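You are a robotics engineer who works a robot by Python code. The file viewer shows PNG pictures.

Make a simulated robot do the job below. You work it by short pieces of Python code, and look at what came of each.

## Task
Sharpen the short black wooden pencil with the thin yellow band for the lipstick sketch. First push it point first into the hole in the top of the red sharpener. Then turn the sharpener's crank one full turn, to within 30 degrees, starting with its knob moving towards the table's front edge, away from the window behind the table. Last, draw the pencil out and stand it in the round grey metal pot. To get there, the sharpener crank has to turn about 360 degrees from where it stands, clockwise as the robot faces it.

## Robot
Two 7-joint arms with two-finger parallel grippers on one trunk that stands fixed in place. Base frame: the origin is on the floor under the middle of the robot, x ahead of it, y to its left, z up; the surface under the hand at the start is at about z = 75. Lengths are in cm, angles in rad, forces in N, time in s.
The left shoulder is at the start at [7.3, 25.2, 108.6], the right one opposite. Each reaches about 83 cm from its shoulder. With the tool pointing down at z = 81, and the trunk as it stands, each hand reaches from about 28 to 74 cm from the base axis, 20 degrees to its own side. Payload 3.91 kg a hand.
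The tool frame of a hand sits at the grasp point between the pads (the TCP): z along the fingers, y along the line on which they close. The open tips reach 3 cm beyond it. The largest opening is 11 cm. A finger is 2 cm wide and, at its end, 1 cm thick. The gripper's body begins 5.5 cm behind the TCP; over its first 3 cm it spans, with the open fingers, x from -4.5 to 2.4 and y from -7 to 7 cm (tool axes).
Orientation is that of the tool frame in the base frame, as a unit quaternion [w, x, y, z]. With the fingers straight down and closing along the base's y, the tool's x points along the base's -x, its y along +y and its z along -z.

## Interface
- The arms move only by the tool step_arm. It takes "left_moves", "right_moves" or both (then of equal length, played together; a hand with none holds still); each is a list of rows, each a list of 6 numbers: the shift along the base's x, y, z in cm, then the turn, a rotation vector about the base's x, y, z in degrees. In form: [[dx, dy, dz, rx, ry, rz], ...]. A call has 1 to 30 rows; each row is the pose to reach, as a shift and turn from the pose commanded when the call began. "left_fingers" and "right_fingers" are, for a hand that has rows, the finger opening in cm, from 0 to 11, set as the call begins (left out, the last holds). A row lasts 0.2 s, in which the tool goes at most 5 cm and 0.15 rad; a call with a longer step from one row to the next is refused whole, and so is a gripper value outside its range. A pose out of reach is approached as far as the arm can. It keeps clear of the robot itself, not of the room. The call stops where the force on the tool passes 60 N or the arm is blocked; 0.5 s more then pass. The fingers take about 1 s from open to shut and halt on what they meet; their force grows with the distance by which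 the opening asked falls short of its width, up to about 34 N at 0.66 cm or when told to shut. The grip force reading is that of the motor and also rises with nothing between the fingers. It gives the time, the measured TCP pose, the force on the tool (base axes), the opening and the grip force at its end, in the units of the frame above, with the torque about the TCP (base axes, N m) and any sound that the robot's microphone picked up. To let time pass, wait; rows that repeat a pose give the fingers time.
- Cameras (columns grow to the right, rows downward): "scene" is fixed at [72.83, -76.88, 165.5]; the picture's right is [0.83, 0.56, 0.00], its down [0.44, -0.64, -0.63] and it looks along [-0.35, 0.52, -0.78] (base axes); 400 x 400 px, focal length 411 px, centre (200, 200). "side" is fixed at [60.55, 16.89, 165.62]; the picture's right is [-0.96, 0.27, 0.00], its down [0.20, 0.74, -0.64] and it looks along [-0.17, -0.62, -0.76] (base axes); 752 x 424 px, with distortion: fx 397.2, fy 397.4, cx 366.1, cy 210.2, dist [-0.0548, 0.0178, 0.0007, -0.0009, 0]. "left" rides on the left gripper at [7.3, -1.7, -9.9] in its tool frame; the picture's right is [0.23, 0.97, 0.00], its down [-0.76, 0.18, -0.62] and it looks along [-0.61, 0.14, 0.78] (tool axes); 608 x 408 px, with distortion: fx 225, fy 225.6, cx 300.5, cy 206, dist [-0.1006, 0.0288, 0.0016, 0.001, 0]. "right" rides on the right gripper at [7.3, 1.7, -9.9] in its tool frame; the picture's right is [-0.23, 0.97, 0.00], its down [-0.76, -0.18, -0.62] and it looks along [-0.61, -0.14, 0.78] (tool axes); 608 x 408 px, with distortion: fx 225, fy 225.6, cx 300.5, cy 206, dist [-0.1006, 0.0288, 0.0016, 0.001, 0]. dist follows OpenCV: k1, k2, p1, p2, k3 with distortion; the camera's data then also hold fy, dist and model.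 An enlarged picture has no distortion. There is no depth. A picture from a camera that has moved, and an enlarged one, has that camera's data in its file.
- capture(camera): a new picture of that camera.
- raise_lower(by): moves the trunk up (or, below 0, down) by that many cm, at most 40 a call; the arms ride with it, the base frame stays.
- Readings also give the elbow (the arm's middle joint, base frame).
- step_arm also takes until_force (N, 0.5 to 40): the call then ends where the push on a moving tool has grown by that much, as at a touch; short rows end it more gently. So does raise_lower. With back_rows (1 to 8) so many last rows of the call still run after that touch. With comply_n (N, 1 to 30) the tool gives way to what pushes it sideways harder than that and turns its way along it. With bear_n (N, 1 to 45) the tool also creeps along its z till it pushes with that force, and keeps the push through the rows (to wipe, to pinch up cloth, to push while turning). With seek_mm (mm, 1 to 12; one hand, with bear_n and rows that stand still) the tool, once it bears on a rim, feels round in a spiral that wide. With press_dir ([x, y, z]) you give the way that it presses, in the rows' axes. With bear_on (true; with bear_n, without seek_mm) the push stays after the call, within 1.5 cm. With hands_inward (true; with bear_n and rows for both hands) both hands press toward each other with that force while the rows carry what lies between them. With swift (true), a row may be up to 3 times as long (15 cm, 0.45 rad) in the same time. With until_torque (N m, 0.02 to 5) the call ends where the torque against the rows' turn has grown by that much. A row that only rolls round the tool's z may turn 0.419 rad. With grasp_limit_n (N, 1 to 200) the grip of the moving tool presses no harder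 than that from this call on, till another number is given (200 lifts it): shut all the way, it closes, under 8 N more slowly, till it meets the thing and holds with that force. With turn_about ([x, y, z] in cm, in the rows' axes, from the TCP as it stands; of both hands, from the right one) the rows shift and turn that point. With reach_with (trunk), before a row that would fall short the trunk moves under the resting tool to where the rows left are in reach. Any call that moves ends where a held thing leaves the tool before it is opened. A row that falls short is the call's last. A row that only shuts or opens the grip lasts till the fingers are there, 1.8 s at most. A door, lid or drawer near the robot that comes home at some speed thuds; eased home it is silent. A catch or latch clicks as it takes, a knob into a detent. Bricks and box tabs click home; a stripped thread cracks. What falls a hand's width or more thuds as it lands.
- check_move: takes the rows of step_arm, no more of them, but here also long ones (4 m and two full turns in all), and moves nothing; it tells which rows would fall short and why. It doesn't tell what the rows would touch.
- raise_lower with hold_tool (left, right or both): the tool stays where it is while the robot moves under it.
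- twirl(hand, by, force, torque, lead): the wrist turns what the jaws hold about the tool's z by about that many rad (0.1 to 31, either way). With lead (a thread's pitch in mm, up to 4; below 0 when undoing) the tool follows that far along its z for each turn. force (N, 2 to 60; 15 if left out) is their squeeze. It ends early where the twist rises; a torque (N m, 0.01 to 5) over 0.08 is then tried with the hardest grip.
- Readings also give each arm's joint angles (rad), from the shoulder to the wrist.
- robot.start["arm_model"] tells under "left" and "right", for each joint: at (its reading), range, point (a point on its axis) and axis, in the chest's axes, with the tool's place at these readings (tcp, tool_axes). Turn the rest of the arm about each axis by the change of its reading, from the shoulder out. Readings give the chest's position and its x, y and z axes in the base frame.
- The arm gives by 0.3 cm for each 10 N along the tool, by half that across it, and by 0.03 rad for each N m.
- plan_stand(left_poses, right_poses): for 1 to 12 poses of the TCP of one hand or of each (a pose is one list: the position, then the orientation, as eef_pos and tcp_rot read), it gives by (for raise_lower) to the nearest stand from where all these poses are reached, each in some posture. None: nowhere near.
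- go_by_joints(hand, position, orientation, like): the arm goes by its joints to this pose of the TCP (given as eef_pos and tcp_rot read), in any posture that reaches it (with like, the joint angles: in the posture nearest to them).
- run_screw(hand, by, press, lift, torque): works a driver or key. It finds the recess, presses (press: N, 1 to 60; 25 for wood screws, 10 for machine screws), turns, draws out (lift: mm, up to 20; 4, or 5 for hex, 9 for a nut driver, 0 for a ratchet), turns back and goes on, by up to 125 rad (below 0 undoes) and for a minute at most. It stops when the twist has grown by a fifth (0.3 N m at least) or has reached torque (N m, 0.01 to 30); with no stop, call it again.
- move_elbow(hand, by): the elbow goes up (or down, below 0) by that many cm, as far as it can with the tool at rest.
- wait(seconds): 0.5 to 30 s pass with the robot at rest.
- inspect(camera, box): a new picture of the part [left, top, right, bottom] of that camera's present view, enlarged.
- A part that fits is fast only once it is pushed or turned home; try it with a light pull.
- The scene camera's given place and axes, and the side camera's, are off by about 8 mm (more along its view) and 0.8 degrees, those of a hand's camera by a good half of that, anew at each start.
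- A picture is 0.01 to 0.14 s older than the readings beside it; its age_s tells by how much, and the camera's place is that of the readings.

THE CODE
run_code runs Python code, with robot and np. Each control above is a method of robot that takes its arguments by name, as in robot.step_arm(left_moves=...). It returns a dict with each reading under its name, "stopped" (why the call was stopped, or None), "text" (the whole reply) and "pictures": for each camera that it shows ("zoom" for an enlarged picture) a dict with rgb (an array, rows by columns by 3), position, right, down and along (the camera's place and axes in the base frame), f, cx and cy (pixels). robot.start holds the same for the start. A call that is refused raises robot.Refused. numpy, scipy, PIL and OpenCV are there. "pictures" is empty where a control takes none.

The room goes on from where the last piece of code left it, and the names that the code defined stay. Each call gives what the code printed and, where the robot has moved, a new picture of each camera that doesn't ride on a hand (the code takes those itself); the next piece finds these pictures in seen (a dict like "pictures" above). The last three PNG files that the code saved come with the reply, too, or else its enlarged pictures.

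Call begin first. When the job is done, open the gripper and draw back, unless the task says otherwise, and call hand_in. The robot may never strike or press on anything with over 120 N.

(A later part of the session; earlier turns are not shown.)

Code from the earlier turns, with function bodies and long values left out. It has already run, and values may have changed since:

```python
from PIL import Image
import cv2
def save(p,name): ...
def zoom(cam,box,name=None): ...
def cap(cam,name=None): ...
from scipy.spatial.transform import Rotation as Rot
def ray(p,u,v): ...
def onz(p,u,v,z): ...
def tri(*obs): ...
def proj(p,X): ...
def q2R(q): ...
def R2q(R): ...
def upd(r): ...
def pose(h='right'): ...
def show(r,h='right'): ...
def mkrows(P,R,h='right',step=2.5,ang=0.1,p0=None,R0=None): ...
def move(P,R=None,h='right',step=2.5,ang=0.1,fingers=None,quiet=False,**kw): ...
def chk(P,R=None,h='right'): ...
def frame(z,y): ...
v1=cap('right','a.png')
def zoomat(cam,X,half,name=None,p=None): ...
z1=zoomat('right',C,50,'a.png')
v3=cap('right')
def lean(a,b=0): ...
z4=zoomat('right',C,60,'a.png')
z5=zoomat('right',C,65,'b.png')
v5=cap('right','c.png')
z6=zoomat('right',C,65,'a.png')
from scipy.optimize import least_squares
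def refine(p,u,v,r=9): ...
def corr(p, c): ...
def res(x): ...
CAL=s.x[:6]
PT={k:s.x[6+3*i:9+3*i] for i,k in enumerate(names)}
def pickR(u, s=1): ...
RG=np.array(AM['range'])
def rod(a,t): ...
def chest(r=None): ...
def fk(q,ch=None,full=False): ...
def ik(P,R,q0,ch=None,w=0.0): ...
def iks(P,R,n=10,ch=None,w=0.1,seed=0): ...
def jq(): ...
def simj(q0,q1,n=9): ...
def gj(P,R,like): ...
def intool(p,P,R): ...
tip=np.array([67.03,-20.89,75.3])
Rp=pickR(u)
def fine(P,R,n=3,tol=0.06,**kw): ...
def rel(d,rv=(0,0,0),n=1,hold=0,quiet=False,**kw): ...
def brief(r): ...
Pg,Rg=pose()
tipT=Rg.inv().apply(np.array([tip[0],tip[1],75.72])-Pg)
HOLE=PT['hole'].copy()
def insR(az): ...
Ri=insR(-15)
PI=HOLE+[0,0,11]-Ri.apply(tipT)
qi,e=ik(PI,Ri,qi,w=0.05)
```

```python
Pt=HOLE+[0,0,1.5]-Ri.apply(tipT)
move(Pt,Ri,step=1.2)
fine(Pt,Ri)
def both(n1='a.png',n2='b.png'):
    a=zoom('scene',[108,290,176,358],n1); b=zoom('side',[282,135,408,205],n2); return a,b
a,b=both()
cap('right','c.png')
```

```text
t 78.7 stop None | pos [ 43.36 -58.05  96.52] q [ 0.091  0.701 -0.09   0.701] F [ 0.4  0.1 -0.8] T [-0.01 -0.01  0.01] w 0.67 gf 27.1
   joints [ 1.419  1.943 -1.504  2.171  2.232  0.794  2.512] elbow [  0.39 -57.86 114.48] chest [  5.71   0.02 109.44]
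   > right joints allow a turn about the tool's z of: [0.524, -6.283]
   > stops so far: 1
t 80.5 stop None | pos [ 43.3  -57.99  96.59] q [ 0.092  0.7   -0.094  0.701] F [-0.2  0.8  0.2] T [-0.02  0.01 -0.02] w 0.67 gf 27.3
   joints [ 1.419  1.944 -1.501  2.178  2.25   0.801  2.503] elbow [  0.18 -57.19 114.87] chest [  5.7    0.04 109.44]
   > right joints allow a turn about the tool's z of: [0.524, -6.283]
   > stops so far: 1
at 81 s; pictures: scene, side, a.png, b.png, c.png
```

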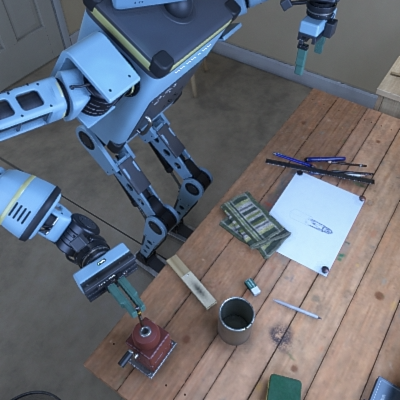

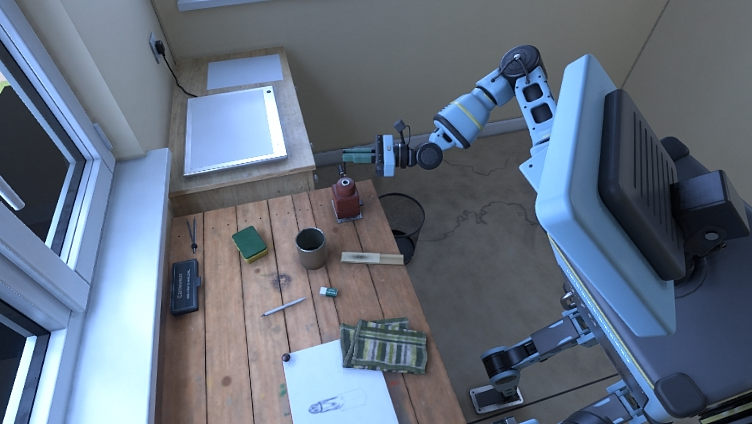

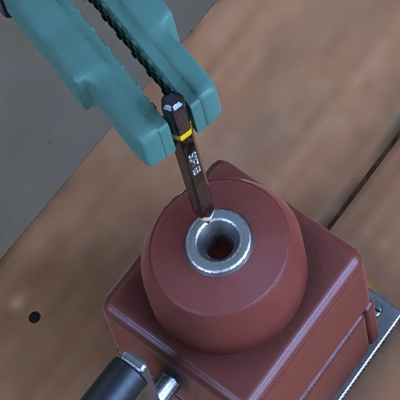

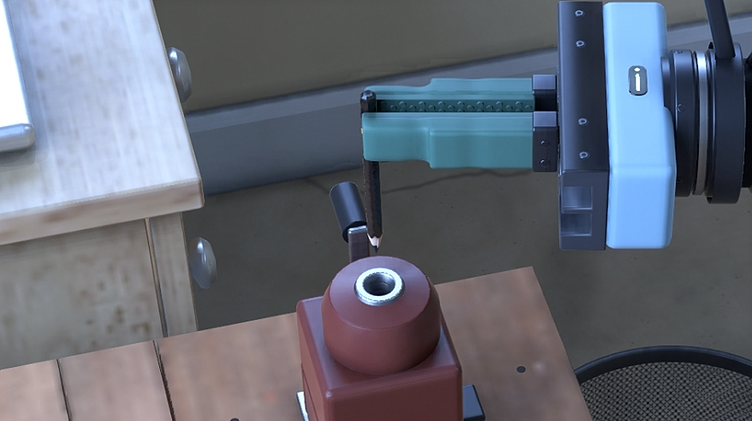

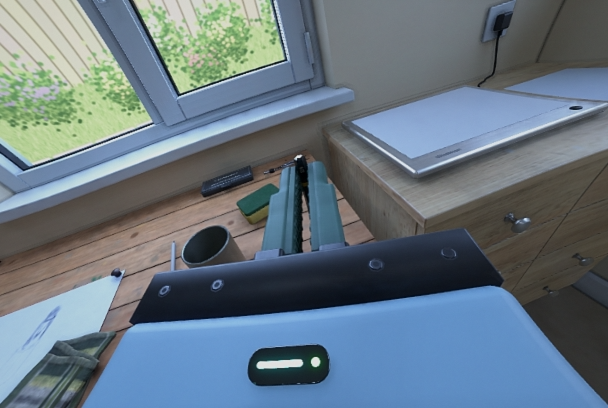

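```python
def crop(p,box,k=4):
    return Image.fromarray(p['rgb']).crop(box).resize(((box[2]-box[0])*k,(box[3]-box[1])*k),Image.BICUBIC)
crop(a,(140,80,280,290)).save('a.png'); crop(b,(320,80,440,320)).save('b.png')
h_=tri((a,219,242),(b,379,286)); t_=tri((a,208,222),(b,377,254)); e_=tri((a,172,101),(b,368,95))
print(h_,t_,e_); print(t_[0]-h_[0],e_[0]-t_[0])
```

```text
(array([ 46.246, -57.517,  87.424]), [0.55, 0.55]) (array([ 46.198, -57.675,  89.347]), [0.53, 0.53]) (array([ 46.188, -57.776,  98.721]), [0.55, 0.55])
[-0.048 -0.157  1.923] [-0.01  -0.101  9.373]
at 81 s; pictures: a.png, b.png
```

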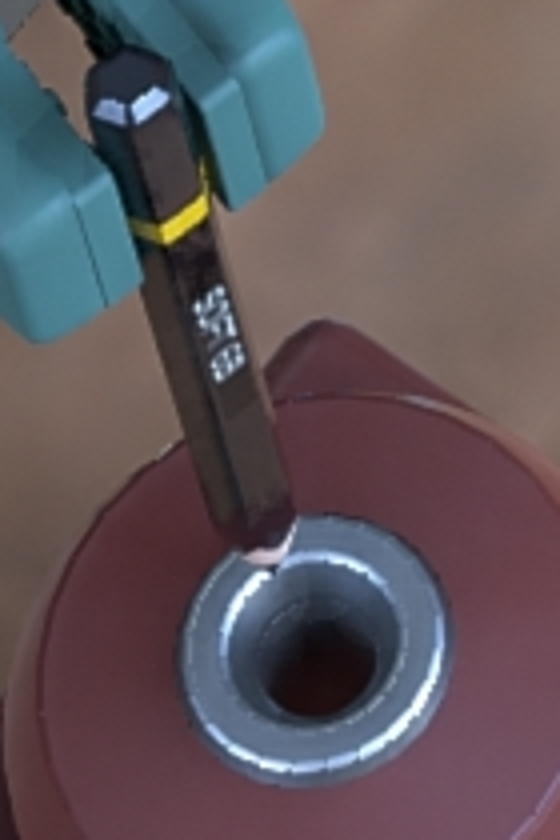

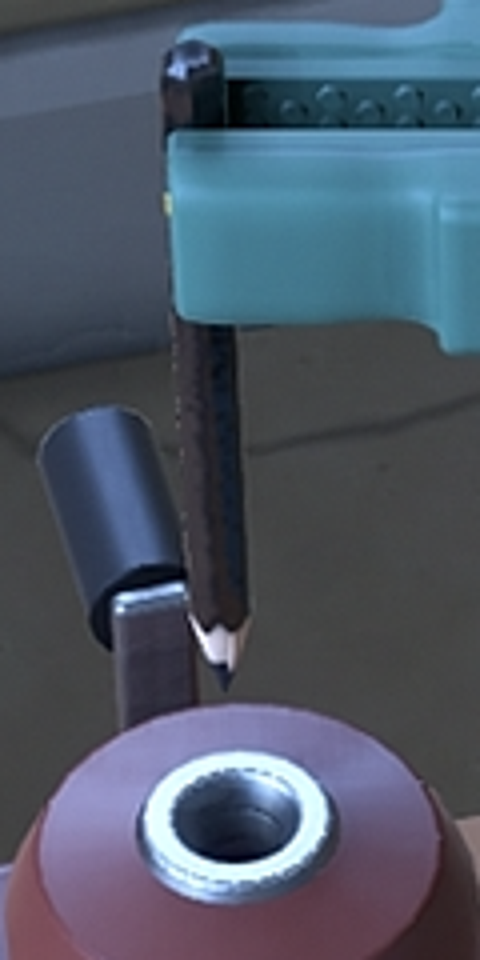

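```python
P0=pose()[0]; XY=P0[:2]+[0.05,0.16]; Z_TIP_AT_RIM=P0[2]-1.92; print(XY,Z_TIP_AT_RIM)
fine(np.r_[XY,P0[2]-1.2],Ri,tol=0.08)
r=move(np.r_[XY,Z_TIP_AT_RIM-0.8],Ri,step=0.25,until_force=3)
a,b=both()
```

```text
[ 43.35 -57.83] 94.67
t 82.4 stop None | pos [ 43.38 -57.61  95.17] q [ 0.09   0.701 -0.092  0.702] F [ 0.8 -0.3  0.8] T [-0.01 -0.02 -0.01] w 0.67 gf 27.3
   joints [ 1.408  1.92  -1.529  2.171  2.218  0.833  2.517] elbow [  0.81 -57.42 113.97] chest [  5.71   0.03 109.44]
   > right joints allow a turn about the tool's z of: [0.524, -6.283]
   > stops so far: 1
t 84.0 stop None | pos [ 43.11 -57.82  93.98] q [ 0.094  0.703 -0.092  0.699] F [ 0.5  0.1 -0.1] T [0.02 0.   0.  ] w 0.67 gf 26.8
   joints [ 1.395  1.894 -1.553  2.154  2.201  0.866  2.517] elbow [  1.4  -57.6  113.58] chest [  5.71   0.03 109.44]
   > right joints allow a turn about the tool's z of: [0.524, -6.283]
   > stops so far: 1
at 84 s; pictures: scene, side, a.png, b.png
```

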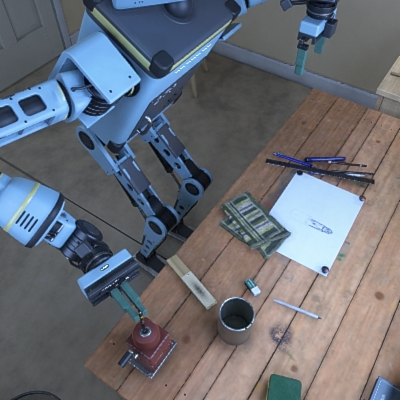

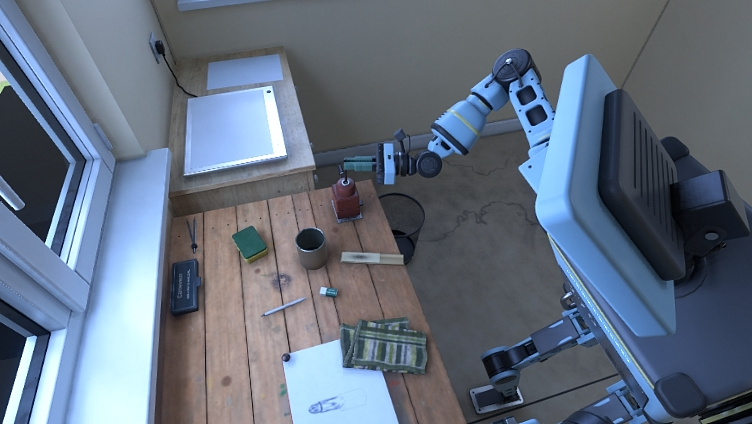

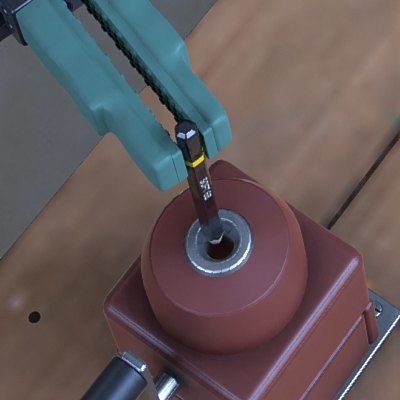

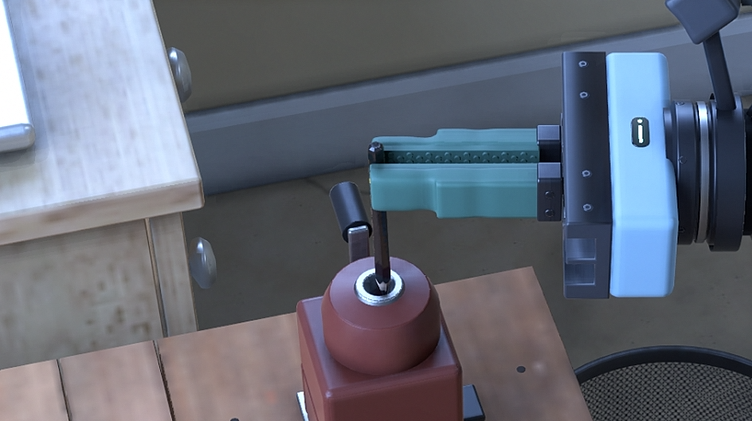

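```python
r=rel([0.16,0,-0.4],n=2,hold=2,until_force=4)
for i in range(12):
    p=pose()[0]; e=np.clip((XY-p[:2])*0.5,-0.08,0.08)
    r=rel([e[0],e[1],-0.5],n=3,hold=2,until_force=4)
    F=np.array(r.get('right_mean force',r['right_force']))
    print('   depth',round(Z_TIP_AT_RIM-pose()[0][2],2))
    if r['stopped'] or np.linalg.norm(F)>3.5 or Z_TIP_AT_RIM-pose()[0][2]>6: break
a,b=both()
```

```text
t 85.0 pos [ 43.26 -57.68  93.5 ] q [ 0.095  0.702 -0.093  0.699] F [-0.25  0.09 -0.27] T [-0.03 -0.04  0.02] w 0.67 gf 27.7 | 
t 86.2 pos [ 43.41 -57.83  93.02] q [ 0.094  0.703 -0.093  0.699] F [0.3  0.15 0.15] T [-0.03  0.    0.  ] w 0.67 gf 27.2 | 
   depth 1.65
t 87.4 pos [ 43.23 -57.84  92.53] q [ 0.094  0.702 -0.092  0.699] F [ 0.33 -0.02 -0.42] T [-0.02 -0.03 -0.01] w 0.67 gf 27.3 | 
   depth 2.14
t 88.6 pos [ 43.31 -57.82  92.01] q [ 0.095  0.702 -0.094  0.699] F [ 0.41 -0.22 -0.15] T [0.03 0.01 0.02] w 0.67 gf 27.3 | 
   depth 2.66
t 90.2 pos [ 43.38 -57.97  91.54] q [ 0.094  0.702 -0.094  0.7  ] F [ 0.4   0.94 -0.12] T [ 0.07 -0.03  0.09] w 0.67 gf 28.1 | 
   depth 3.13
t 91.4 pos [ 43.34 -57.94  91.52] q [ 0.095  0.7   -0.093  0.702] F [ 0.1  0.3 -0.8] T [ 0.06 -0.05  0.02] w 0.67 gf 27.3 | stopped in row 4 (right hand): the force on the tool changed by as much as was asked; the commanded pose now lies on the row's line, as far along as the tool got
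   depth 3.15
at 91 s; pictures: scene, side, a.png, b.png
```

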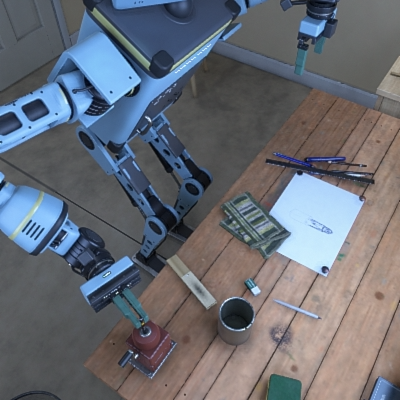

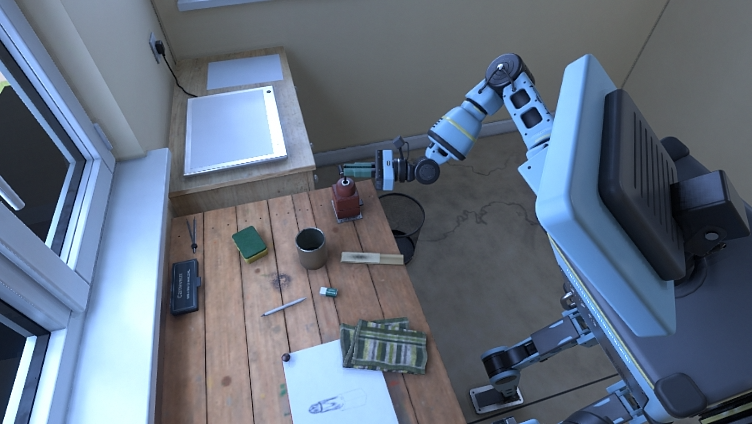

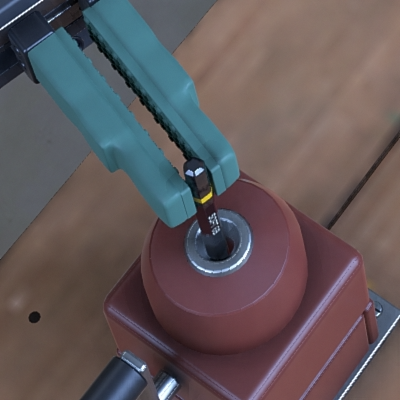

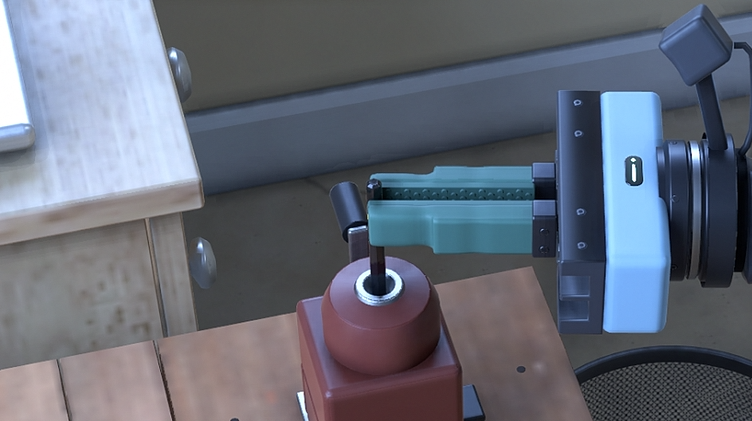

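```python
r=rel([0,0.08,0],hold=3)
for i in range(10):
    r=rel([0,0,-0.12],n=1,hold=3)
    F=np.array(r.get('right_mean force',r['right_force']))
    print('   depth',round(Z_TIP_AT_RIM-pose()[0][2],2))
    if r['stopped'] or np.linalg.norm(F)>9: break
a,b=both()
```

```text
t 92.3 pos [ 43.35 -57.94  91.51] q [ 0.096  0.7   -0.094  0.702] F [ 0.37 -0.04  0.07] T [ 0.01 -0.02 -0.02] w 0.67 gf 27.0 | 
t 93.2 pos [ 43.33 -57.93  91.5 ] q [ 0.095  0.699 -0.092  0.703] F [-0.43  0.28  4.23] T [-0.05 -0.06 -0.01] w 0.67 gf 27.8 | 
   depth 3.17
t 94.1 pos [ 43.34 -57.94  91.49] q [ 0.095  0.698 -0.092  0.704] F [-1.68  1.02  6.24] T [ 0.04 -0.05 -0.03] w 0.67 gf 27.7 | 
   depth 3.18
t 95.0 pos [ 43.41 -57.86  91.49] q [ 0.097  0.697 -0.093  0.705] F [-1.04  0.27  7.39] T [-0.02 -0.12  0.  ] w 0.67 gf 27.6 | 
   depth 3.18
t 95.9 pos [ 43.41 -57.87  91.48] q [ 0.097  0.696 -0.093  0.705] F [-1.57  0.8   9.64] T [-0.04 -0.13  0.01] w 0.67 gf 28.1 | 
   depth 3.19
at 96 s; pictures: scene, side, a.png, b.png
```

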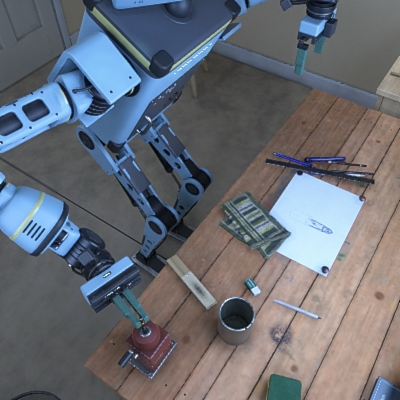

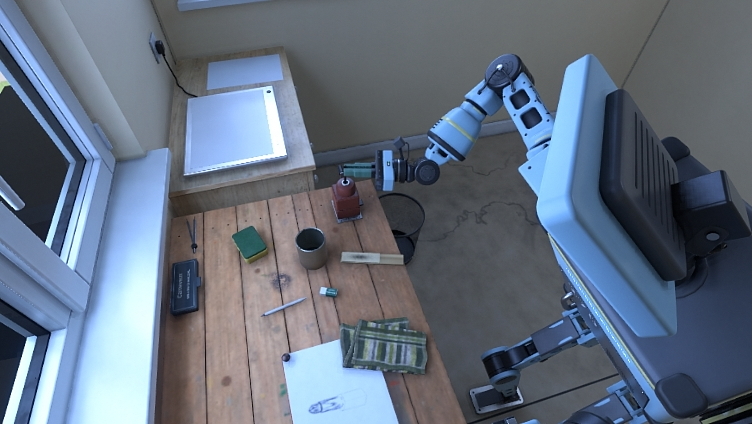

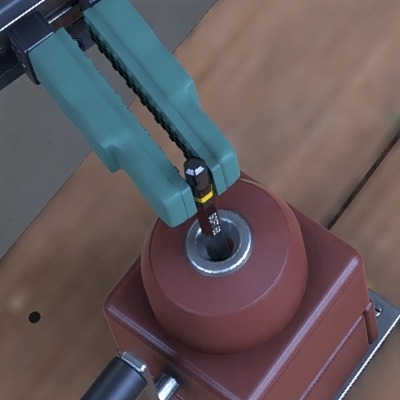

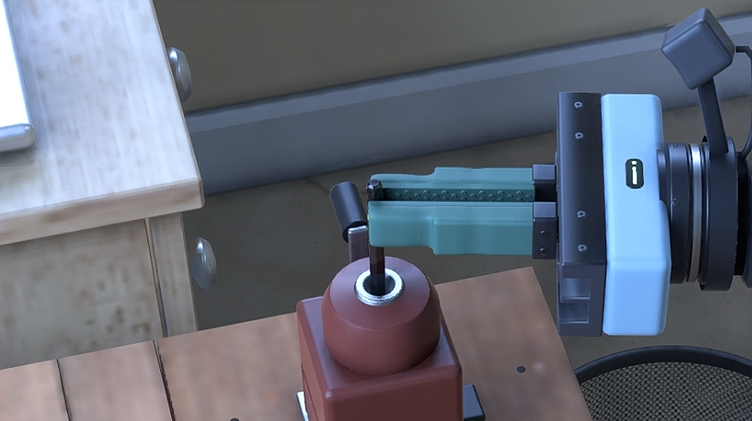

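```python
r=rel([0,0,0.3],n=2,hold=3)
ims=[]
for z in(z1,z4,z5,z6):
    c=corr(z,CAL); im=np.clip((z['rgb']/255.)**0.5*255,0,255).astype(np.uint8)
    u0,v0=proj(c,HOLE); box=(int(u0-50),int(v0-50),int(u0+50),int(v0+50))
    im=np.array(Image.fromarray(im).crop(box).resize((400,400),Image.BICUBIC))
    for dep,col in((3.18,(0,255,0)),):
        pp=[(proj(c,HOLE+[0.5*np.cos(t),0.5*np.sin(t),-dep])-box[:2]+0.5)*4 for t in np.linspace(0,2*np.pi,24)]
        for q_ in pp: cv2.circle(im,tuple(int(x) for x in q_),1,col,-1)
    ims.append(im)
Image.fromarray(np.vstack([np.hstack(ims[:2]),np.hstack(ims[2:])])).save('a.png')
```

```text
t 97.0 pos [ 43.45 -57.88  91.5 ] q [ 0.095  0.698 -0.092  0.704] F [-0.66  0.6   5.9 ] T [-0.04 -0.07  0.03] w 0.67 gf 27.2 |
at 97 s; pictures: scene, side, a.png
```

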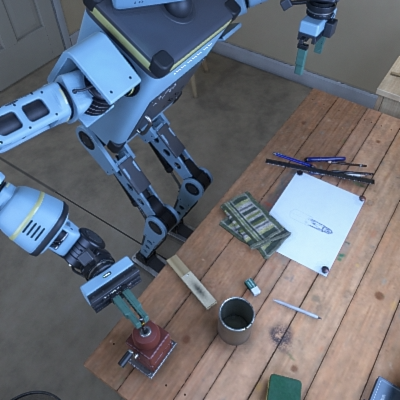

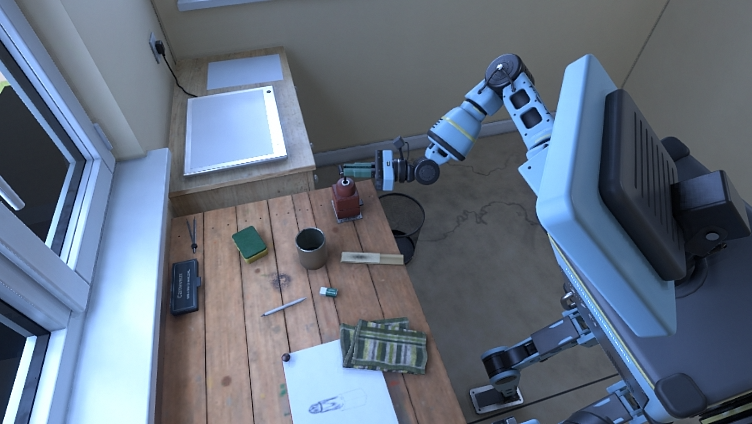

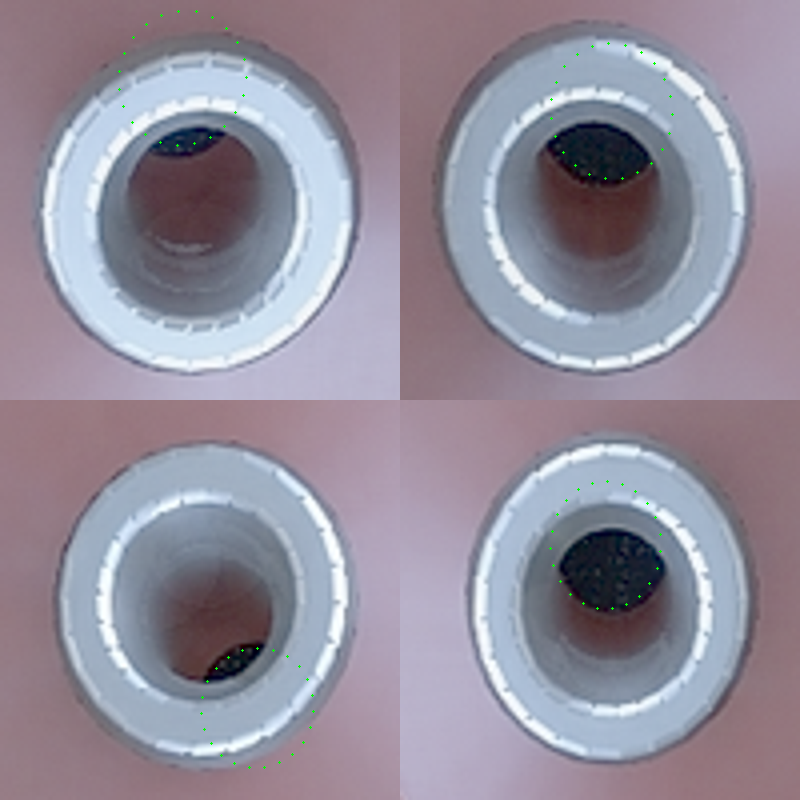

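```python
r=rel([0,0,0.2],n=2,hold=3)
r=rel([0,0,0],hold=4,right_fingers=3.5)
d=Ri.as_matrix()[:,2]
r=rel(-4*d+[0,0,0.5],n=5,hold=1)
a,b=both()
```

```text
t 98.1 pos [ 43.49 -57.89  91.48] q [ 0.096  0.699 -0.093  0.703] F [-0.03 -0.16  2.24] T [-0.04 -0.08  0.03] w 0.67 gf 27.3 | 
t 99.7 pos [ 43.48 -57.88  91.45] q [ 0.092  0.701 -0.094  0.701] F [-0.1  -0.15  0.52] T [-0.03 -0.02  0.01] w 3.46 gf 0.1 | 
t 101.1 pos [ 39.58 -56.82  92.04] q [ 0.094  0.701 -0.096  0.701] F [ 0.1 -0.4  0.3] T [ 0.02  0.   -0.05] w 3.46 gf 0.1 |
at 101 s; pictures: scene, side, a.png, b.png
```

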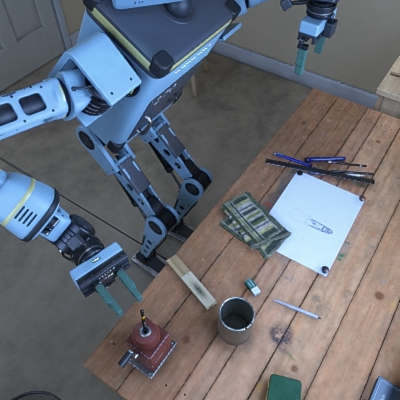

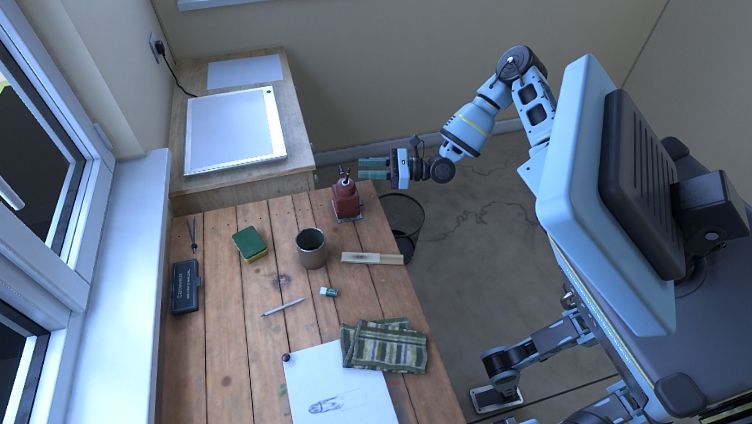

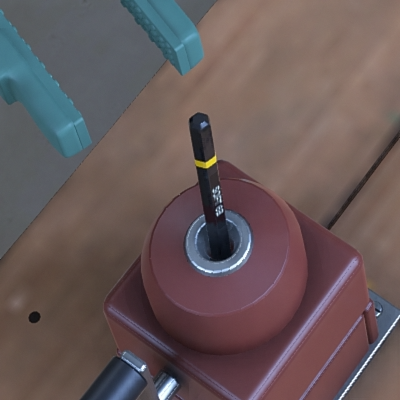

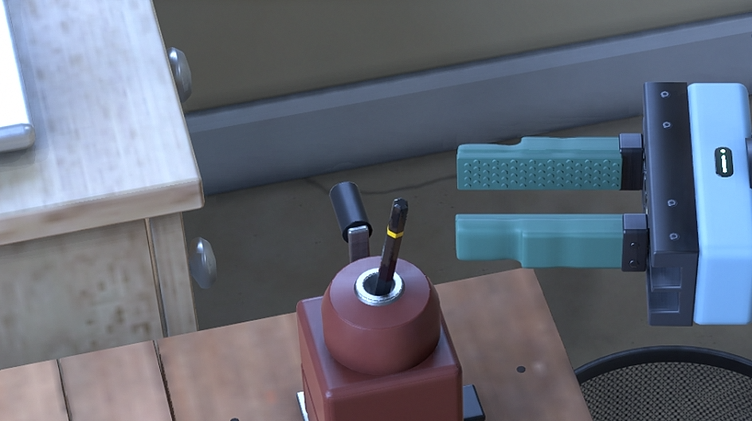

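```python
def lean(a,b=0):
    a=np.radians(a); R=frame([0,np.sin(a),-np.cos(a)],[1,0,0])
    return Rot.from_euler('y',-b,degrees=True)*R
CC=np.array([45.96,-65.2,81.74]); RAD=3.89; KD=1.8
def knob(th): return CC+RAD*np.array([-np.sin(th),0,np.cos(th)])
cp,cR=chest()
for dz in(0,-8):
  for a_,b_ in((25,10),(25,20),(30,15),(30,25)):
    R=lean(a_,b_); print('dz',dz,'lean',a_,b_,R.as_matrix()[:,2])
    for q0 in(np.array([1.7,1.0,-1.6,0.8,2.0,-1.6,1.4]),):
        out=[];q=q0
        for th in np.radians([0,90,180,225,270]):
            q,e=ik(knob(th)-R.apply([0,0,KD]),R,q,(cp+[0,0,dz],cR),0.1); out.append((round(e,2),q))
        for o in out: print('    ',o[0],o[1],'m %.2f'%np.min(np.minimum(o[1]-RG[:,0],RG[:,1]-o[1])))
```

```text
dz 0 lean 25 10 [ 0.157  0.423 -0.893]
     0.0 [ 1.796  1.359 -1.29   0.888  2.001 -1.572  1.039] m 0.43
     0.0 [ 1.249  1.453 -0.84   1.035  2.026 -1.477  1.021] m 0.53
     0.0 [ 1.448  1.266 -0.997  0.787  1.946 -1.49   0.946] m 0.52
     0.0 [ 1.638  1.165 -1.135  0.613  1.924 -1.54   0.906] m 0.47
     0.0 [ 1.768  1.145 -1.238  0.568  1.933 -1.583  0.915] m 0.42
dz 0 lean 25 20 [ 0.31   0.423 -0.852]
     0.0 [ 1.247  1.436 -0.705  1.032  2.026 -1.437  0.993] m 0.57
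     0.0 [ 1.011  1.571 -0.778  1.144  2.277 -1.238  0.87 ] m 0.59
     0.0 [ 0.985  1.291 -0.44   0.938  1.91  -1.391  0.906] m 0.62
     0.0 [ 1.268  1.242 -0.671  0.818  1.889 -1.427  0.895] m 0.58
     0.0 [ 1.437  1.252 -0.827  0.798  1.915 -1.455  0.918] m 0.55
dz 0 lean 30 15 [ 0.224  0.5   -0.837]
     0.0 [ 1.637  1.353 -1.101  0.83   2.069 -1.587  0.943] m 0.42
     0.0 [ 0.991  1.416 -0.529  0.973  2.074 -1.51   0.922] m 0.50
     0.0 [ 1.345  1.232 -0.819  0.703  1.976 -1.533  0.834] m 0.47
     0.0 [ 1.576  1.13  -0.987  0.503  1.942 -1.586  0.784] m 0.42
     0.0 [ 1.706  1.114 -1.095  0.458  1.953 -1.625  0.797] m 0.38
dz 0 lean 30 25 [ 0.366  0.5   -0.785]
     0.0 [ 1.11   1.409 -0.547  0.964  2.11  -1.459  0.878] m 0.55
     0.0 [ 0.373  1.468 -0.018  1.07   2.256 -1.33   0.785] m 0.61
     0.0 [ 0.947  1.234 -0.309  0.845  1.933 -1.453  0.783] m 0.55
     0.0 [ 1.224  1.195 -0.544  0.718  1.921 -1.481  0.767] m 0.53
     0.0 [ 1.365  1.211 -0.674  0.704  1.945 -1.505  0.797] m 0.50
dz -8 lean 25 10 [ 0.157  0.423 -0.893]
     0.0 [ 2.144  1.366 -1.468  0.89   1.96  -1.726  1.116] m 0.28
     0.0 [ 1.804  1.51  -1.237  1.077  2.007 -1.623  1.112] m 0.38
     0.0 [ 1.806  1.361 -1.296  0.889  2.    -1.576  1.041] m 0.43
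     0.0 [ 1.93   1.251 -1.38   0.727  1.979 -1.623  1.009] m 0.38
     0.0 [ 2.052  1.201 -1.457  0.645  1.971 -1.679  1.005] m 0.33
dz -8 lean 25 20 [ 0.31   0.423 -0.852]
     0.0 [ 1.845  1.477 -1.157  1.042  2.014 -1.575  1.081] m 0.43
     0.0 [ 1.654  1.617 -1.179  1.19   2.158 -1.419  1.012] m 0.59
     0.0 [ 1.227  1.433 -0.67   1.033  2.014 -1.446  0.999] m 0.56
     0.0 [ 1.586  1.357 -0.975  0.913  1.983 -1.49   0.993] m 0.52
     0.0 [ 1.808  1.333 -1.156  0.861  1.984 -1.536  1.007] m 0.47
dz -8 lean 30 15 [ 0.224  0.5   -0.837]
     0.0 [ 2.056  1.379 -1.385  0.847  2.056 -1.713  1.033] m 0.29
     0.0 [ 1.604  1.518 -1.064  1.029  2.126 -1.603  1.011] m 0.40
     0.0 [ 1.648  1.355 -1.109  0.832  2.069 -1.59   0.946] m 0.42
     0.0 [ 1.831  1.247 -1.245  0.664  2.04  -1.64   0.916] m 0.37
     0.0 [ 1.974  1.201 -1.345  0.582  2.032 -1.693  0.916] m 0.31
dz -8 lean 30 25 [ 0.366  0.5   -0.785]
     0.0 [ 1.606  1.475 -0.921  0.99   2.112 -1.571  0.98 ] m 0.44
     0.0 [ 1.76   1.618 -1.327  1.132  2.3   -1.412  0.88 ] m 0.56
     0.0 [ 1.13   1.415 -0.573  0.966  2.119 -1.458  0.878] m 0.55
     0.0 [ 1.419  1.326 -0.743  0.843  2.021 -1.527  0.89 ] m 0.48
     0.0 [ 1.659  1.315 -0.959  0.796  2.036 -1.562  0.907] m 0.44
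at 101 s; pictures: none, as the robot has not moved
```

```python
move([38,-58,106],Ri,step=2)
Rc=lean(28,15)
PA=np.array([43,-68,101.])
qa,e=ik(PA,Rc,np.array([1.9,1.3,-1.3,0.9,2.1,-1.7,1.0]),w=0.02); print(qa,e)
simj(jq(),qa)
```

```text
t 103.2 stop None | pos [ 37.91 -58.   105.97] q [ 0.092  0.701 -0.092  0.701] F [-0.7 -0.8  0.3] T [ 0.01 -0.02  0.01] w 3.46 gf 0.1
   joints [ 1.393  2.281 -1.346  2.339  2.265  0.644  2.646] elbow [ -6.79 -52.39 122.  ] chest [  5.62  -0.13 109.45]
   > right joints allow a turn about the tool's z of: [1.222, -6.109]
   > stops so far: 1
[ 2.234  1.404 -1.366  0.831  1.93  -1.863  1.065] 4.0598030738542394e-05
  0.00 tcp [ 37.903 -58.167 105.917] z [ 0.967 -0.256  0.004] x [-0.004  0.003  1.   ] elb [ -6.924 -52.467 121.708] wr [ 19.537 -53.294 105.837]
  0.12 tcp [ 40.94  -60.982 103.497] z [ 0.976 -0.172 -0.134] x [0.166 0.188 0.968] elb [ -5.715 -54.436 118.362] wr [ 22.398 -57.706 106.042]
  0.25 tcp [ 43.374 -63.633 101.274] z [ 0.955 -0.098 -0.281] x [0.297 0.374 0.879] elb [ -3.816 -56.055 115.34 ] wr [ 25.235 -61.775 106.619]
  0.38 tcp [ 45.135 -65.98   99.378] z [ 0.902 -0.027 -0.431] x [0.375 0.544 0.751] elb [ -1.315 -57.305 112.783] wr [ 27.994 -65.458 107.56 ]
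  0.50 tcp [ 46.174 -67.846  97.976] z [ 0.819  0.046 -0.573] x [0.389 0.689 0.611] elb [  1.676 -58.171 110.809] wr [ 30.62  -68.718 108.854]
  0.62 tcp [ 46.465 -69.054  97.252] z [ 0.706  0.13  -0.697] x [0.336 0.804 0.49 ] elb [  5.02  -58.643 109.507] wr [ 33.057 -71.519 110.487]
  0.75 tcp [ 46.011 -69.481  97.4  ] z [ 0.566  0.229 -0.792] x [0.223 0.882 0.415] elb [  8.566 -58.715 108.94 ] wr [ 35.248 -73.833 112.441]
  0.88 tcp [ 44.841 -69.099  98.603] z [ 0.405  0.344 -0.847] x [0.063 0.914 0.402] elb [ 12.15  -58.386 109.131] wr [ 37.135 -75.638 114.692]
  1.00 tcp [ 43. -68. 101.] z [ 0.229  0.469 -0.853] x [-0.122  0.883  0.453] elb [ 15.61  -57.659 110.073] wr [ 38.654 -76.919 117.204]
at 103 s; pictures: scene, side
```

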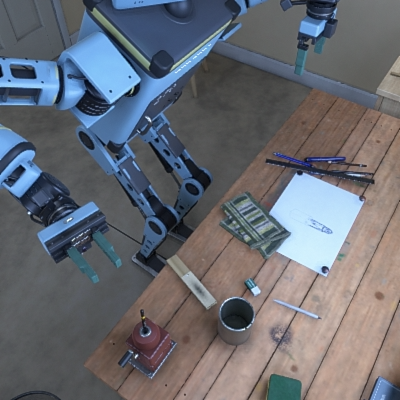

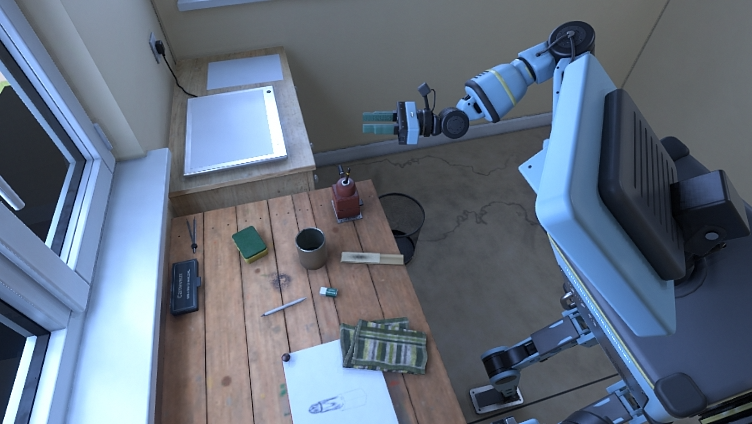

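```python
PA=np.array([43,-68,102.])
qa,e=ik(PA,Rc,qa,w=0.02)
gj(PA,Rc,qa)
Pk=knob(0)-Rc.apply([0,0,KD])
chk(Pk,Rc)
move(Pk-Rc.apply([0,0,6]),Rc,step=1.5)
k1=zoomat('right',[46,-62,84],70,'a.png'); vk1=cap('right','b.png')
```

```text
t 107.8 stop None | pos [ 43.1  -68.03 102.34] q [-0.079  0.656  0.703  0.263] F [ 0.3 -0.4  1.9] T [-0.02  0.03  0.  ] w 3.46 gf 0.1
   joints [ 2.094  1.384 -1.161  0.806  1.862 -1.901  1.063] elbow [ 16.05 -57.56 110.39] chest [  5.41  -0.15 110.37]
   > stops so far: 1
every row is in reach
t 109.5 stop None | pos [ 44.13 -68.85  91.96] q [-0.083  0.658  0.704  0.256] F [ 0.2  0.  -0.2] T [ 0.01 -0.01  0.04] w 3.46 gf 0.1
   joints [ 1.822  1.354 -1.194  0.73   1.991 -1.695  0.909] elbow [ 16.82 -57.2  107.68] chest [  5.39  -0.15 110.32]
   > right joints allow a turn about the tool's z of: [2.094, -3.84]
   > stops so far: 1
at 110 s; pictures: scene, side, a.png, b.png
```

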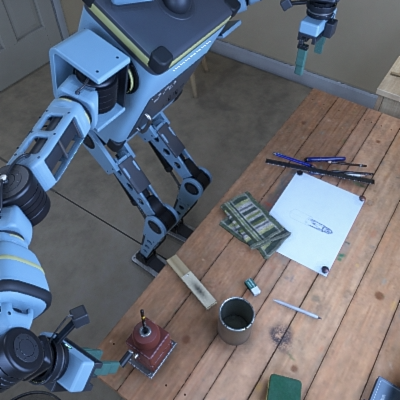

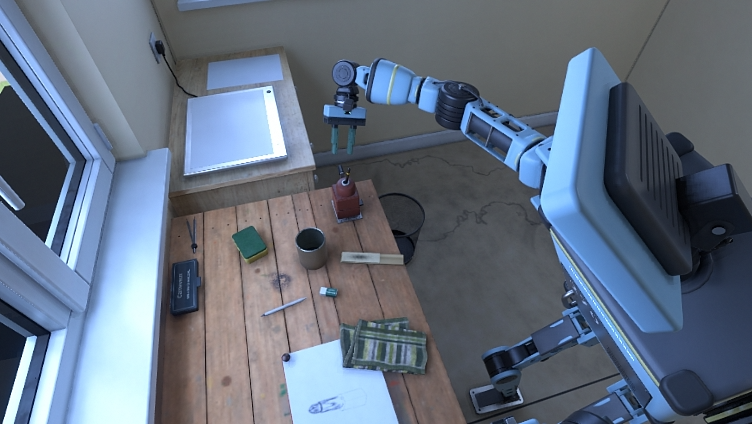

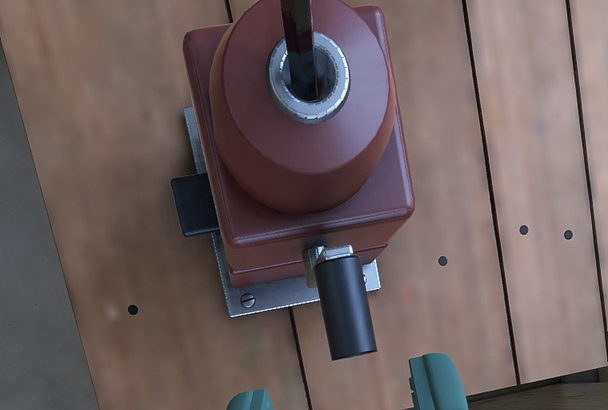

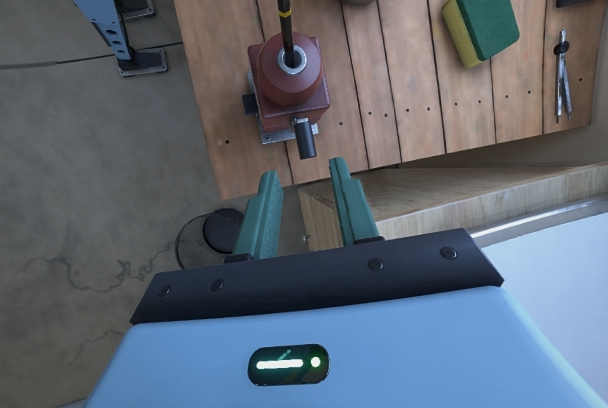

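```python
c=corr(k1,CAL); im=k1['rgb'].copy()
for k in PT:
    uv=proj(c,PT[k]); print(k,uv); cv2.circle(im,(int(round(uv[0])),int(round(uv[1]))),2,(255,255,0),-1)
Image.fromarray(im).save('a.png')
print('cab top corner',tri((corr(v1,CAL),222,165),(corr(v3,CAL),256,226),(corr(v5,CAL),372,241)))
print('knob dia', np.linalg.norm(onz(c,331,355,85.63)-onz(c,376,348,85.63)))
box=np.array([[x,y,z] for x in(-4.5,2.4) for y in(-7,7) for z in(-5.5,-9,-12)])
for th in range(0,360,45):
    P=knob(np.radians(th))-Rc.apply([0,0,KD]); W=P+Rc.apply(box)
    m=W[(W[:,0]>48)]
    tips=P+Rc.apply([[x,y,3] for x in(-1,1) for y in(-1.75,1.75)])
    print(th,'lowest far corner',m[np.argmin(m[:,2])] if len(m) else None,'low',W[np.argmin(W[:,2])],'tips zmin %.2f ymax %.2f'%(tips[:,2].min(),tips[:,1].max()))
zoom('side',[270,85,420,225],'b.png');
```

```text
hole [302.159  77.484]
sA [243.1   302.243]
sB [355.114 281.161]
sC [202.535 115.819]
d1 [438.245 262.741]
d2 [519.035 231.245]
d0 [127.288 311.854]
kend [348.072 358.969]
kbase [331.776 262.206]
shaft [308.893 251.603]
cab top corner (array([ 52.545, -75.679,  77.995]), [0.48, 0.27, 0.27])
knob dia 1.4496481198965914
0 lowest far corner [ 51.6   -72.6    91.627] low [ 38.077 -72.6    88.004] tips zmin 83.70 ymax -63.75
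45 lowest far corner [ 48.849 -72.6    90.488] low [ 35.326 -72.6    86.864] tips zmin 82.56 ymax -63.75
90 lowest far corner None low [ 34.187 -72.6    84.114] tips zmin 79.81 ymax -63.75
135 lowest far corner [ 48.849 -72.6    84.986] low [ 35.326 -72.6    81.363] tips zmin 77.06 ymax -63.75
180 lowest far corner [ 51.6   -72.6    83.847] low [ 38.077 -72.6    80.224] tips zmin 75.92 ymax -63.75
225 lowest far corner [ 54.351 -72.6    84.986] low [ 40.828 -72.6    81.363] tips zmin 77.06 ymax -63.75
270 lowest far corner [ 55.49  -72.6    87.737] low [ 41.967 -72.6    84.114] tips zmin 79.81 ymax -63.75
315 lowest far corner [ 54.351 -72.6    90.488] low [ 40.828 -72.6    86.864] tips zmin 82.56 ymax -63.75
at 110 s; pictures: a.png, b.png
```

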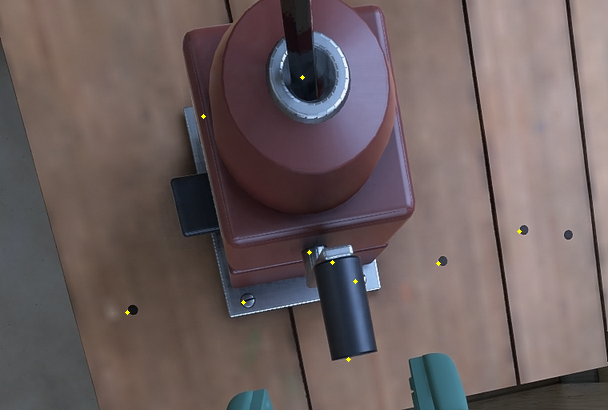

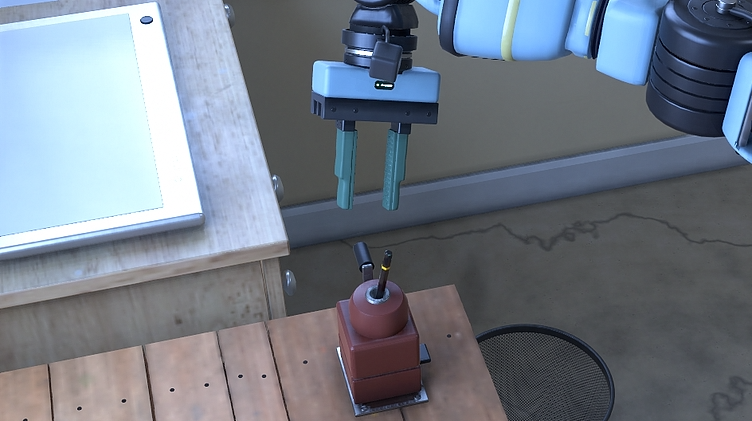

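```python
CC=np.array([46.15,-65.15,81.74])
Pk=knob(0)-Rc.apply([0,0,KD])
move(Pk-Rc.apply([0,0,2.5]),Rc,step=0.8,until_force=4)
move(Pk,Rc,step=0.5,until_force=4)
print('target',Pk)
k2=zoomat('right',[46,-63,84],70,'a.png')
a=zoom('scene',[95,315,165,385],'b.png'); b=zoom('side',[282,135,408,205],'c.png')
```

```text
t 111.3 stop None | pos [ 45.29 -67.22  89.38] q [-0.078  0.66   0.701  0.258] F [ 0.5  0.6 -0.1] T [0.   0.01 0.  ] w 3.46 gf 0.1
   joints [ 1.731  1.37  -1.197  0.826  2.053 -1.585  0.946] elbow [ 16.43 -57.24 106.96] chest [  5.39  -0.14 110.32]
   > right joints allow a turn about the tool's z of: [2.094, -3.84]
   > stops so far: 1
t 113.0 stop None | pos [ 45.47 -65.86  86.95] q [-0.08   0.657  0.704  0.258] F [-0.4  0.1 -1.2] T [0.   0.01 0.05] w 3.46 gf 0.0
   joints [ 1.662  1.375 -1.206  0.881  2.094 -1.511  0.948] elbow [ 16.16 -57.17 106.18] chest [  5.39  -0.14 110.32]
   > right joints allow a turn about the tool's z of: [2.094, -3.84]
   > stops so far: 1
target [ 45.739 -65.995  87.165]
at 113 s; pictures: scene, side, a.png, b.png, c.png
```

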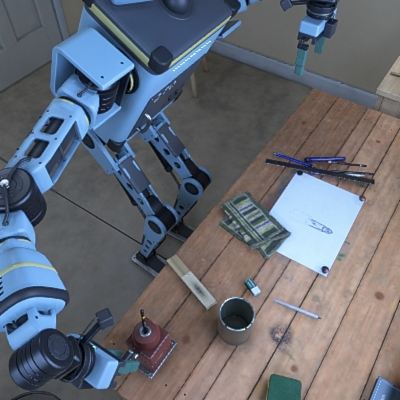

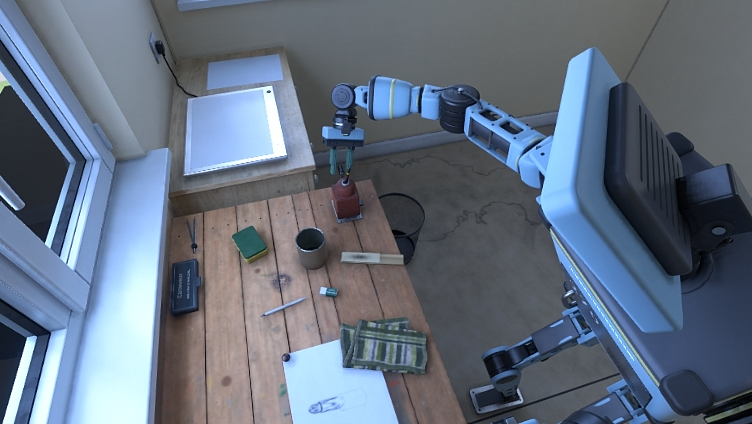

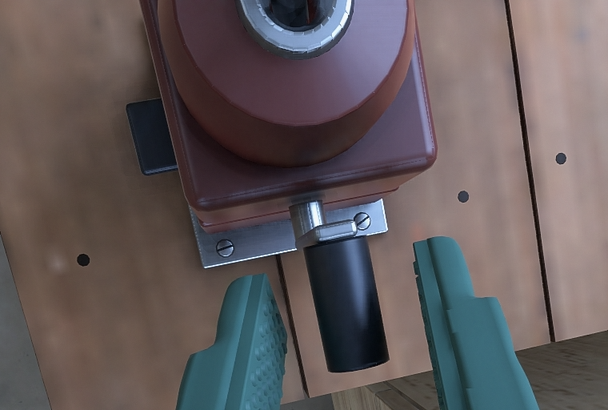

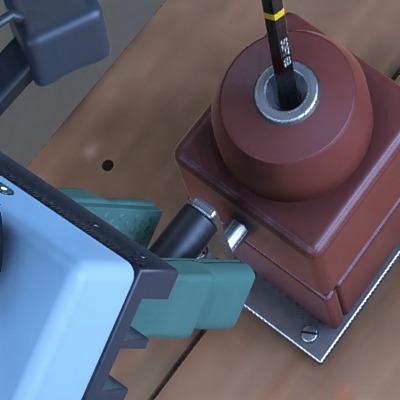

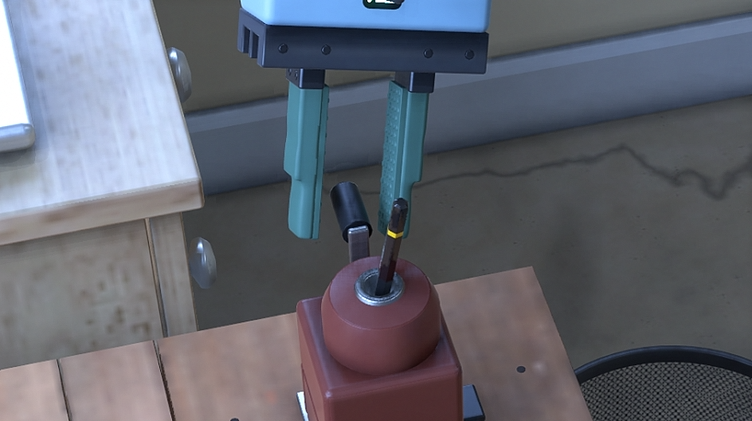

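```python
ob=[(k1,'sA',248,300),(k1,'d0',*refine(k1,133,310)),(k1,'d1',*refine(k1,443,261)),(k1,'d2',*refine(k1,524,230)),(k1,'hole',308,76),
    (k2,'sA',225,247),(k2,'sB',362,220),(k2,'d0',*refine(k2,83,260)),(k2,'d1',*refine(k2,463,196)),(k2,'d2',*refine(k2,561,158)),(k2,'kend',358.5,364)]
f=lambda o: np.concatenate([proj(corr(p,CAL),PT[k]+o)-[u_,v_] for p,k,u_,v_ in ob])
s=least_squares(f,np.zeros(3)); print(s.x,s.fun)
OFF=s.x
P,R=pose(); print('knob base/end in tool',R.inv().apply(PT['kbase']+OFF-P),R.inv().apply(PT['kend']+OFF-P))
print('tips ymax',(P+R.apply([[x,y,3] for x in(-1,1) for y in(-1.75,1.75)]))[:,1].max(),'arm face',PT['kbase'][1]+OFF[1])
```

```text
[0.154 0.004 0.008] [-1.646  1.523 -1.819  1.715 -0.952  1.488 -1.417  0.946 -0.408  0.387  0.664 -0.43   1.158 -0.399 -0.187 -1.151  0.956 -0.903  0.752 -1.297  1.247
 -0.619]
knob base/end in tool [1.529 0.327 2.457] [-1.051  0.249  1.044]
tips ymax -63.56494231820913 arm face -63.35744125296303
at 113 s; pictures: none, as the robot has not moved
```

```python
CC=np.array([46.11,-65.3,81.75]); KD=1.85
Pk=knob(0)-Rc.apply([0,0,KD]); print(Pk)
for i in range(4):
    e=Pk-pose()[0]
    if np.linalg.norm(e)<0.1: break
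    r=rel(e*0.7,n=2,hold=2)
r=rel([0,0,0],hold=8,right_fingers=0,grasp_limit_n=14)
k3=zoomat('right',[46,-63,84],70,'a.png')
```

```text
[ 45.687 -66.169  87.218]
t 113.9 pos [ 45.63 -66.08  87.25] q [-0.079  0.657  0.704  0.257] F [-0.11  0.04  0.34] T [ 0.01  0.01 -0.01] w 3.46 gf 0.0 | 
t 114.8 pos [ 45.81 -66.21  87.25] q [-0.079  0.657  0.704  0.257] F [-0.26 -0.27 -0.24] T [ 0.   -0.05  0.01] w 3.46 gf 0.1 | 
t 115.7 pos [ 45.83 -66.19  87.25] q [-0.079  0.657  0.704  0.257] F [-0.13 -0.09  0.28] T [-0.01  0.01  0.  ] w 3.46 gf 0.0 | 
t 116.6 pos [ 45.61 -66.08  87.11] q [-0.079  0.657  0.704  0.257] F [0.03 0.04 0.18] T [0.02 0.01 0.  ] w 3.46 gf 0.0 | 
t 119.8 pos [ 45.61 -66.08  87.11] q [-0.079  0.657  0.704  0.257] F [-0.17 -0.05 -0.19] T [-0.01  0.01  0.  ] w 1.45 gf 11.9 |
at 120 s; pictures: scene, side, a.png
```

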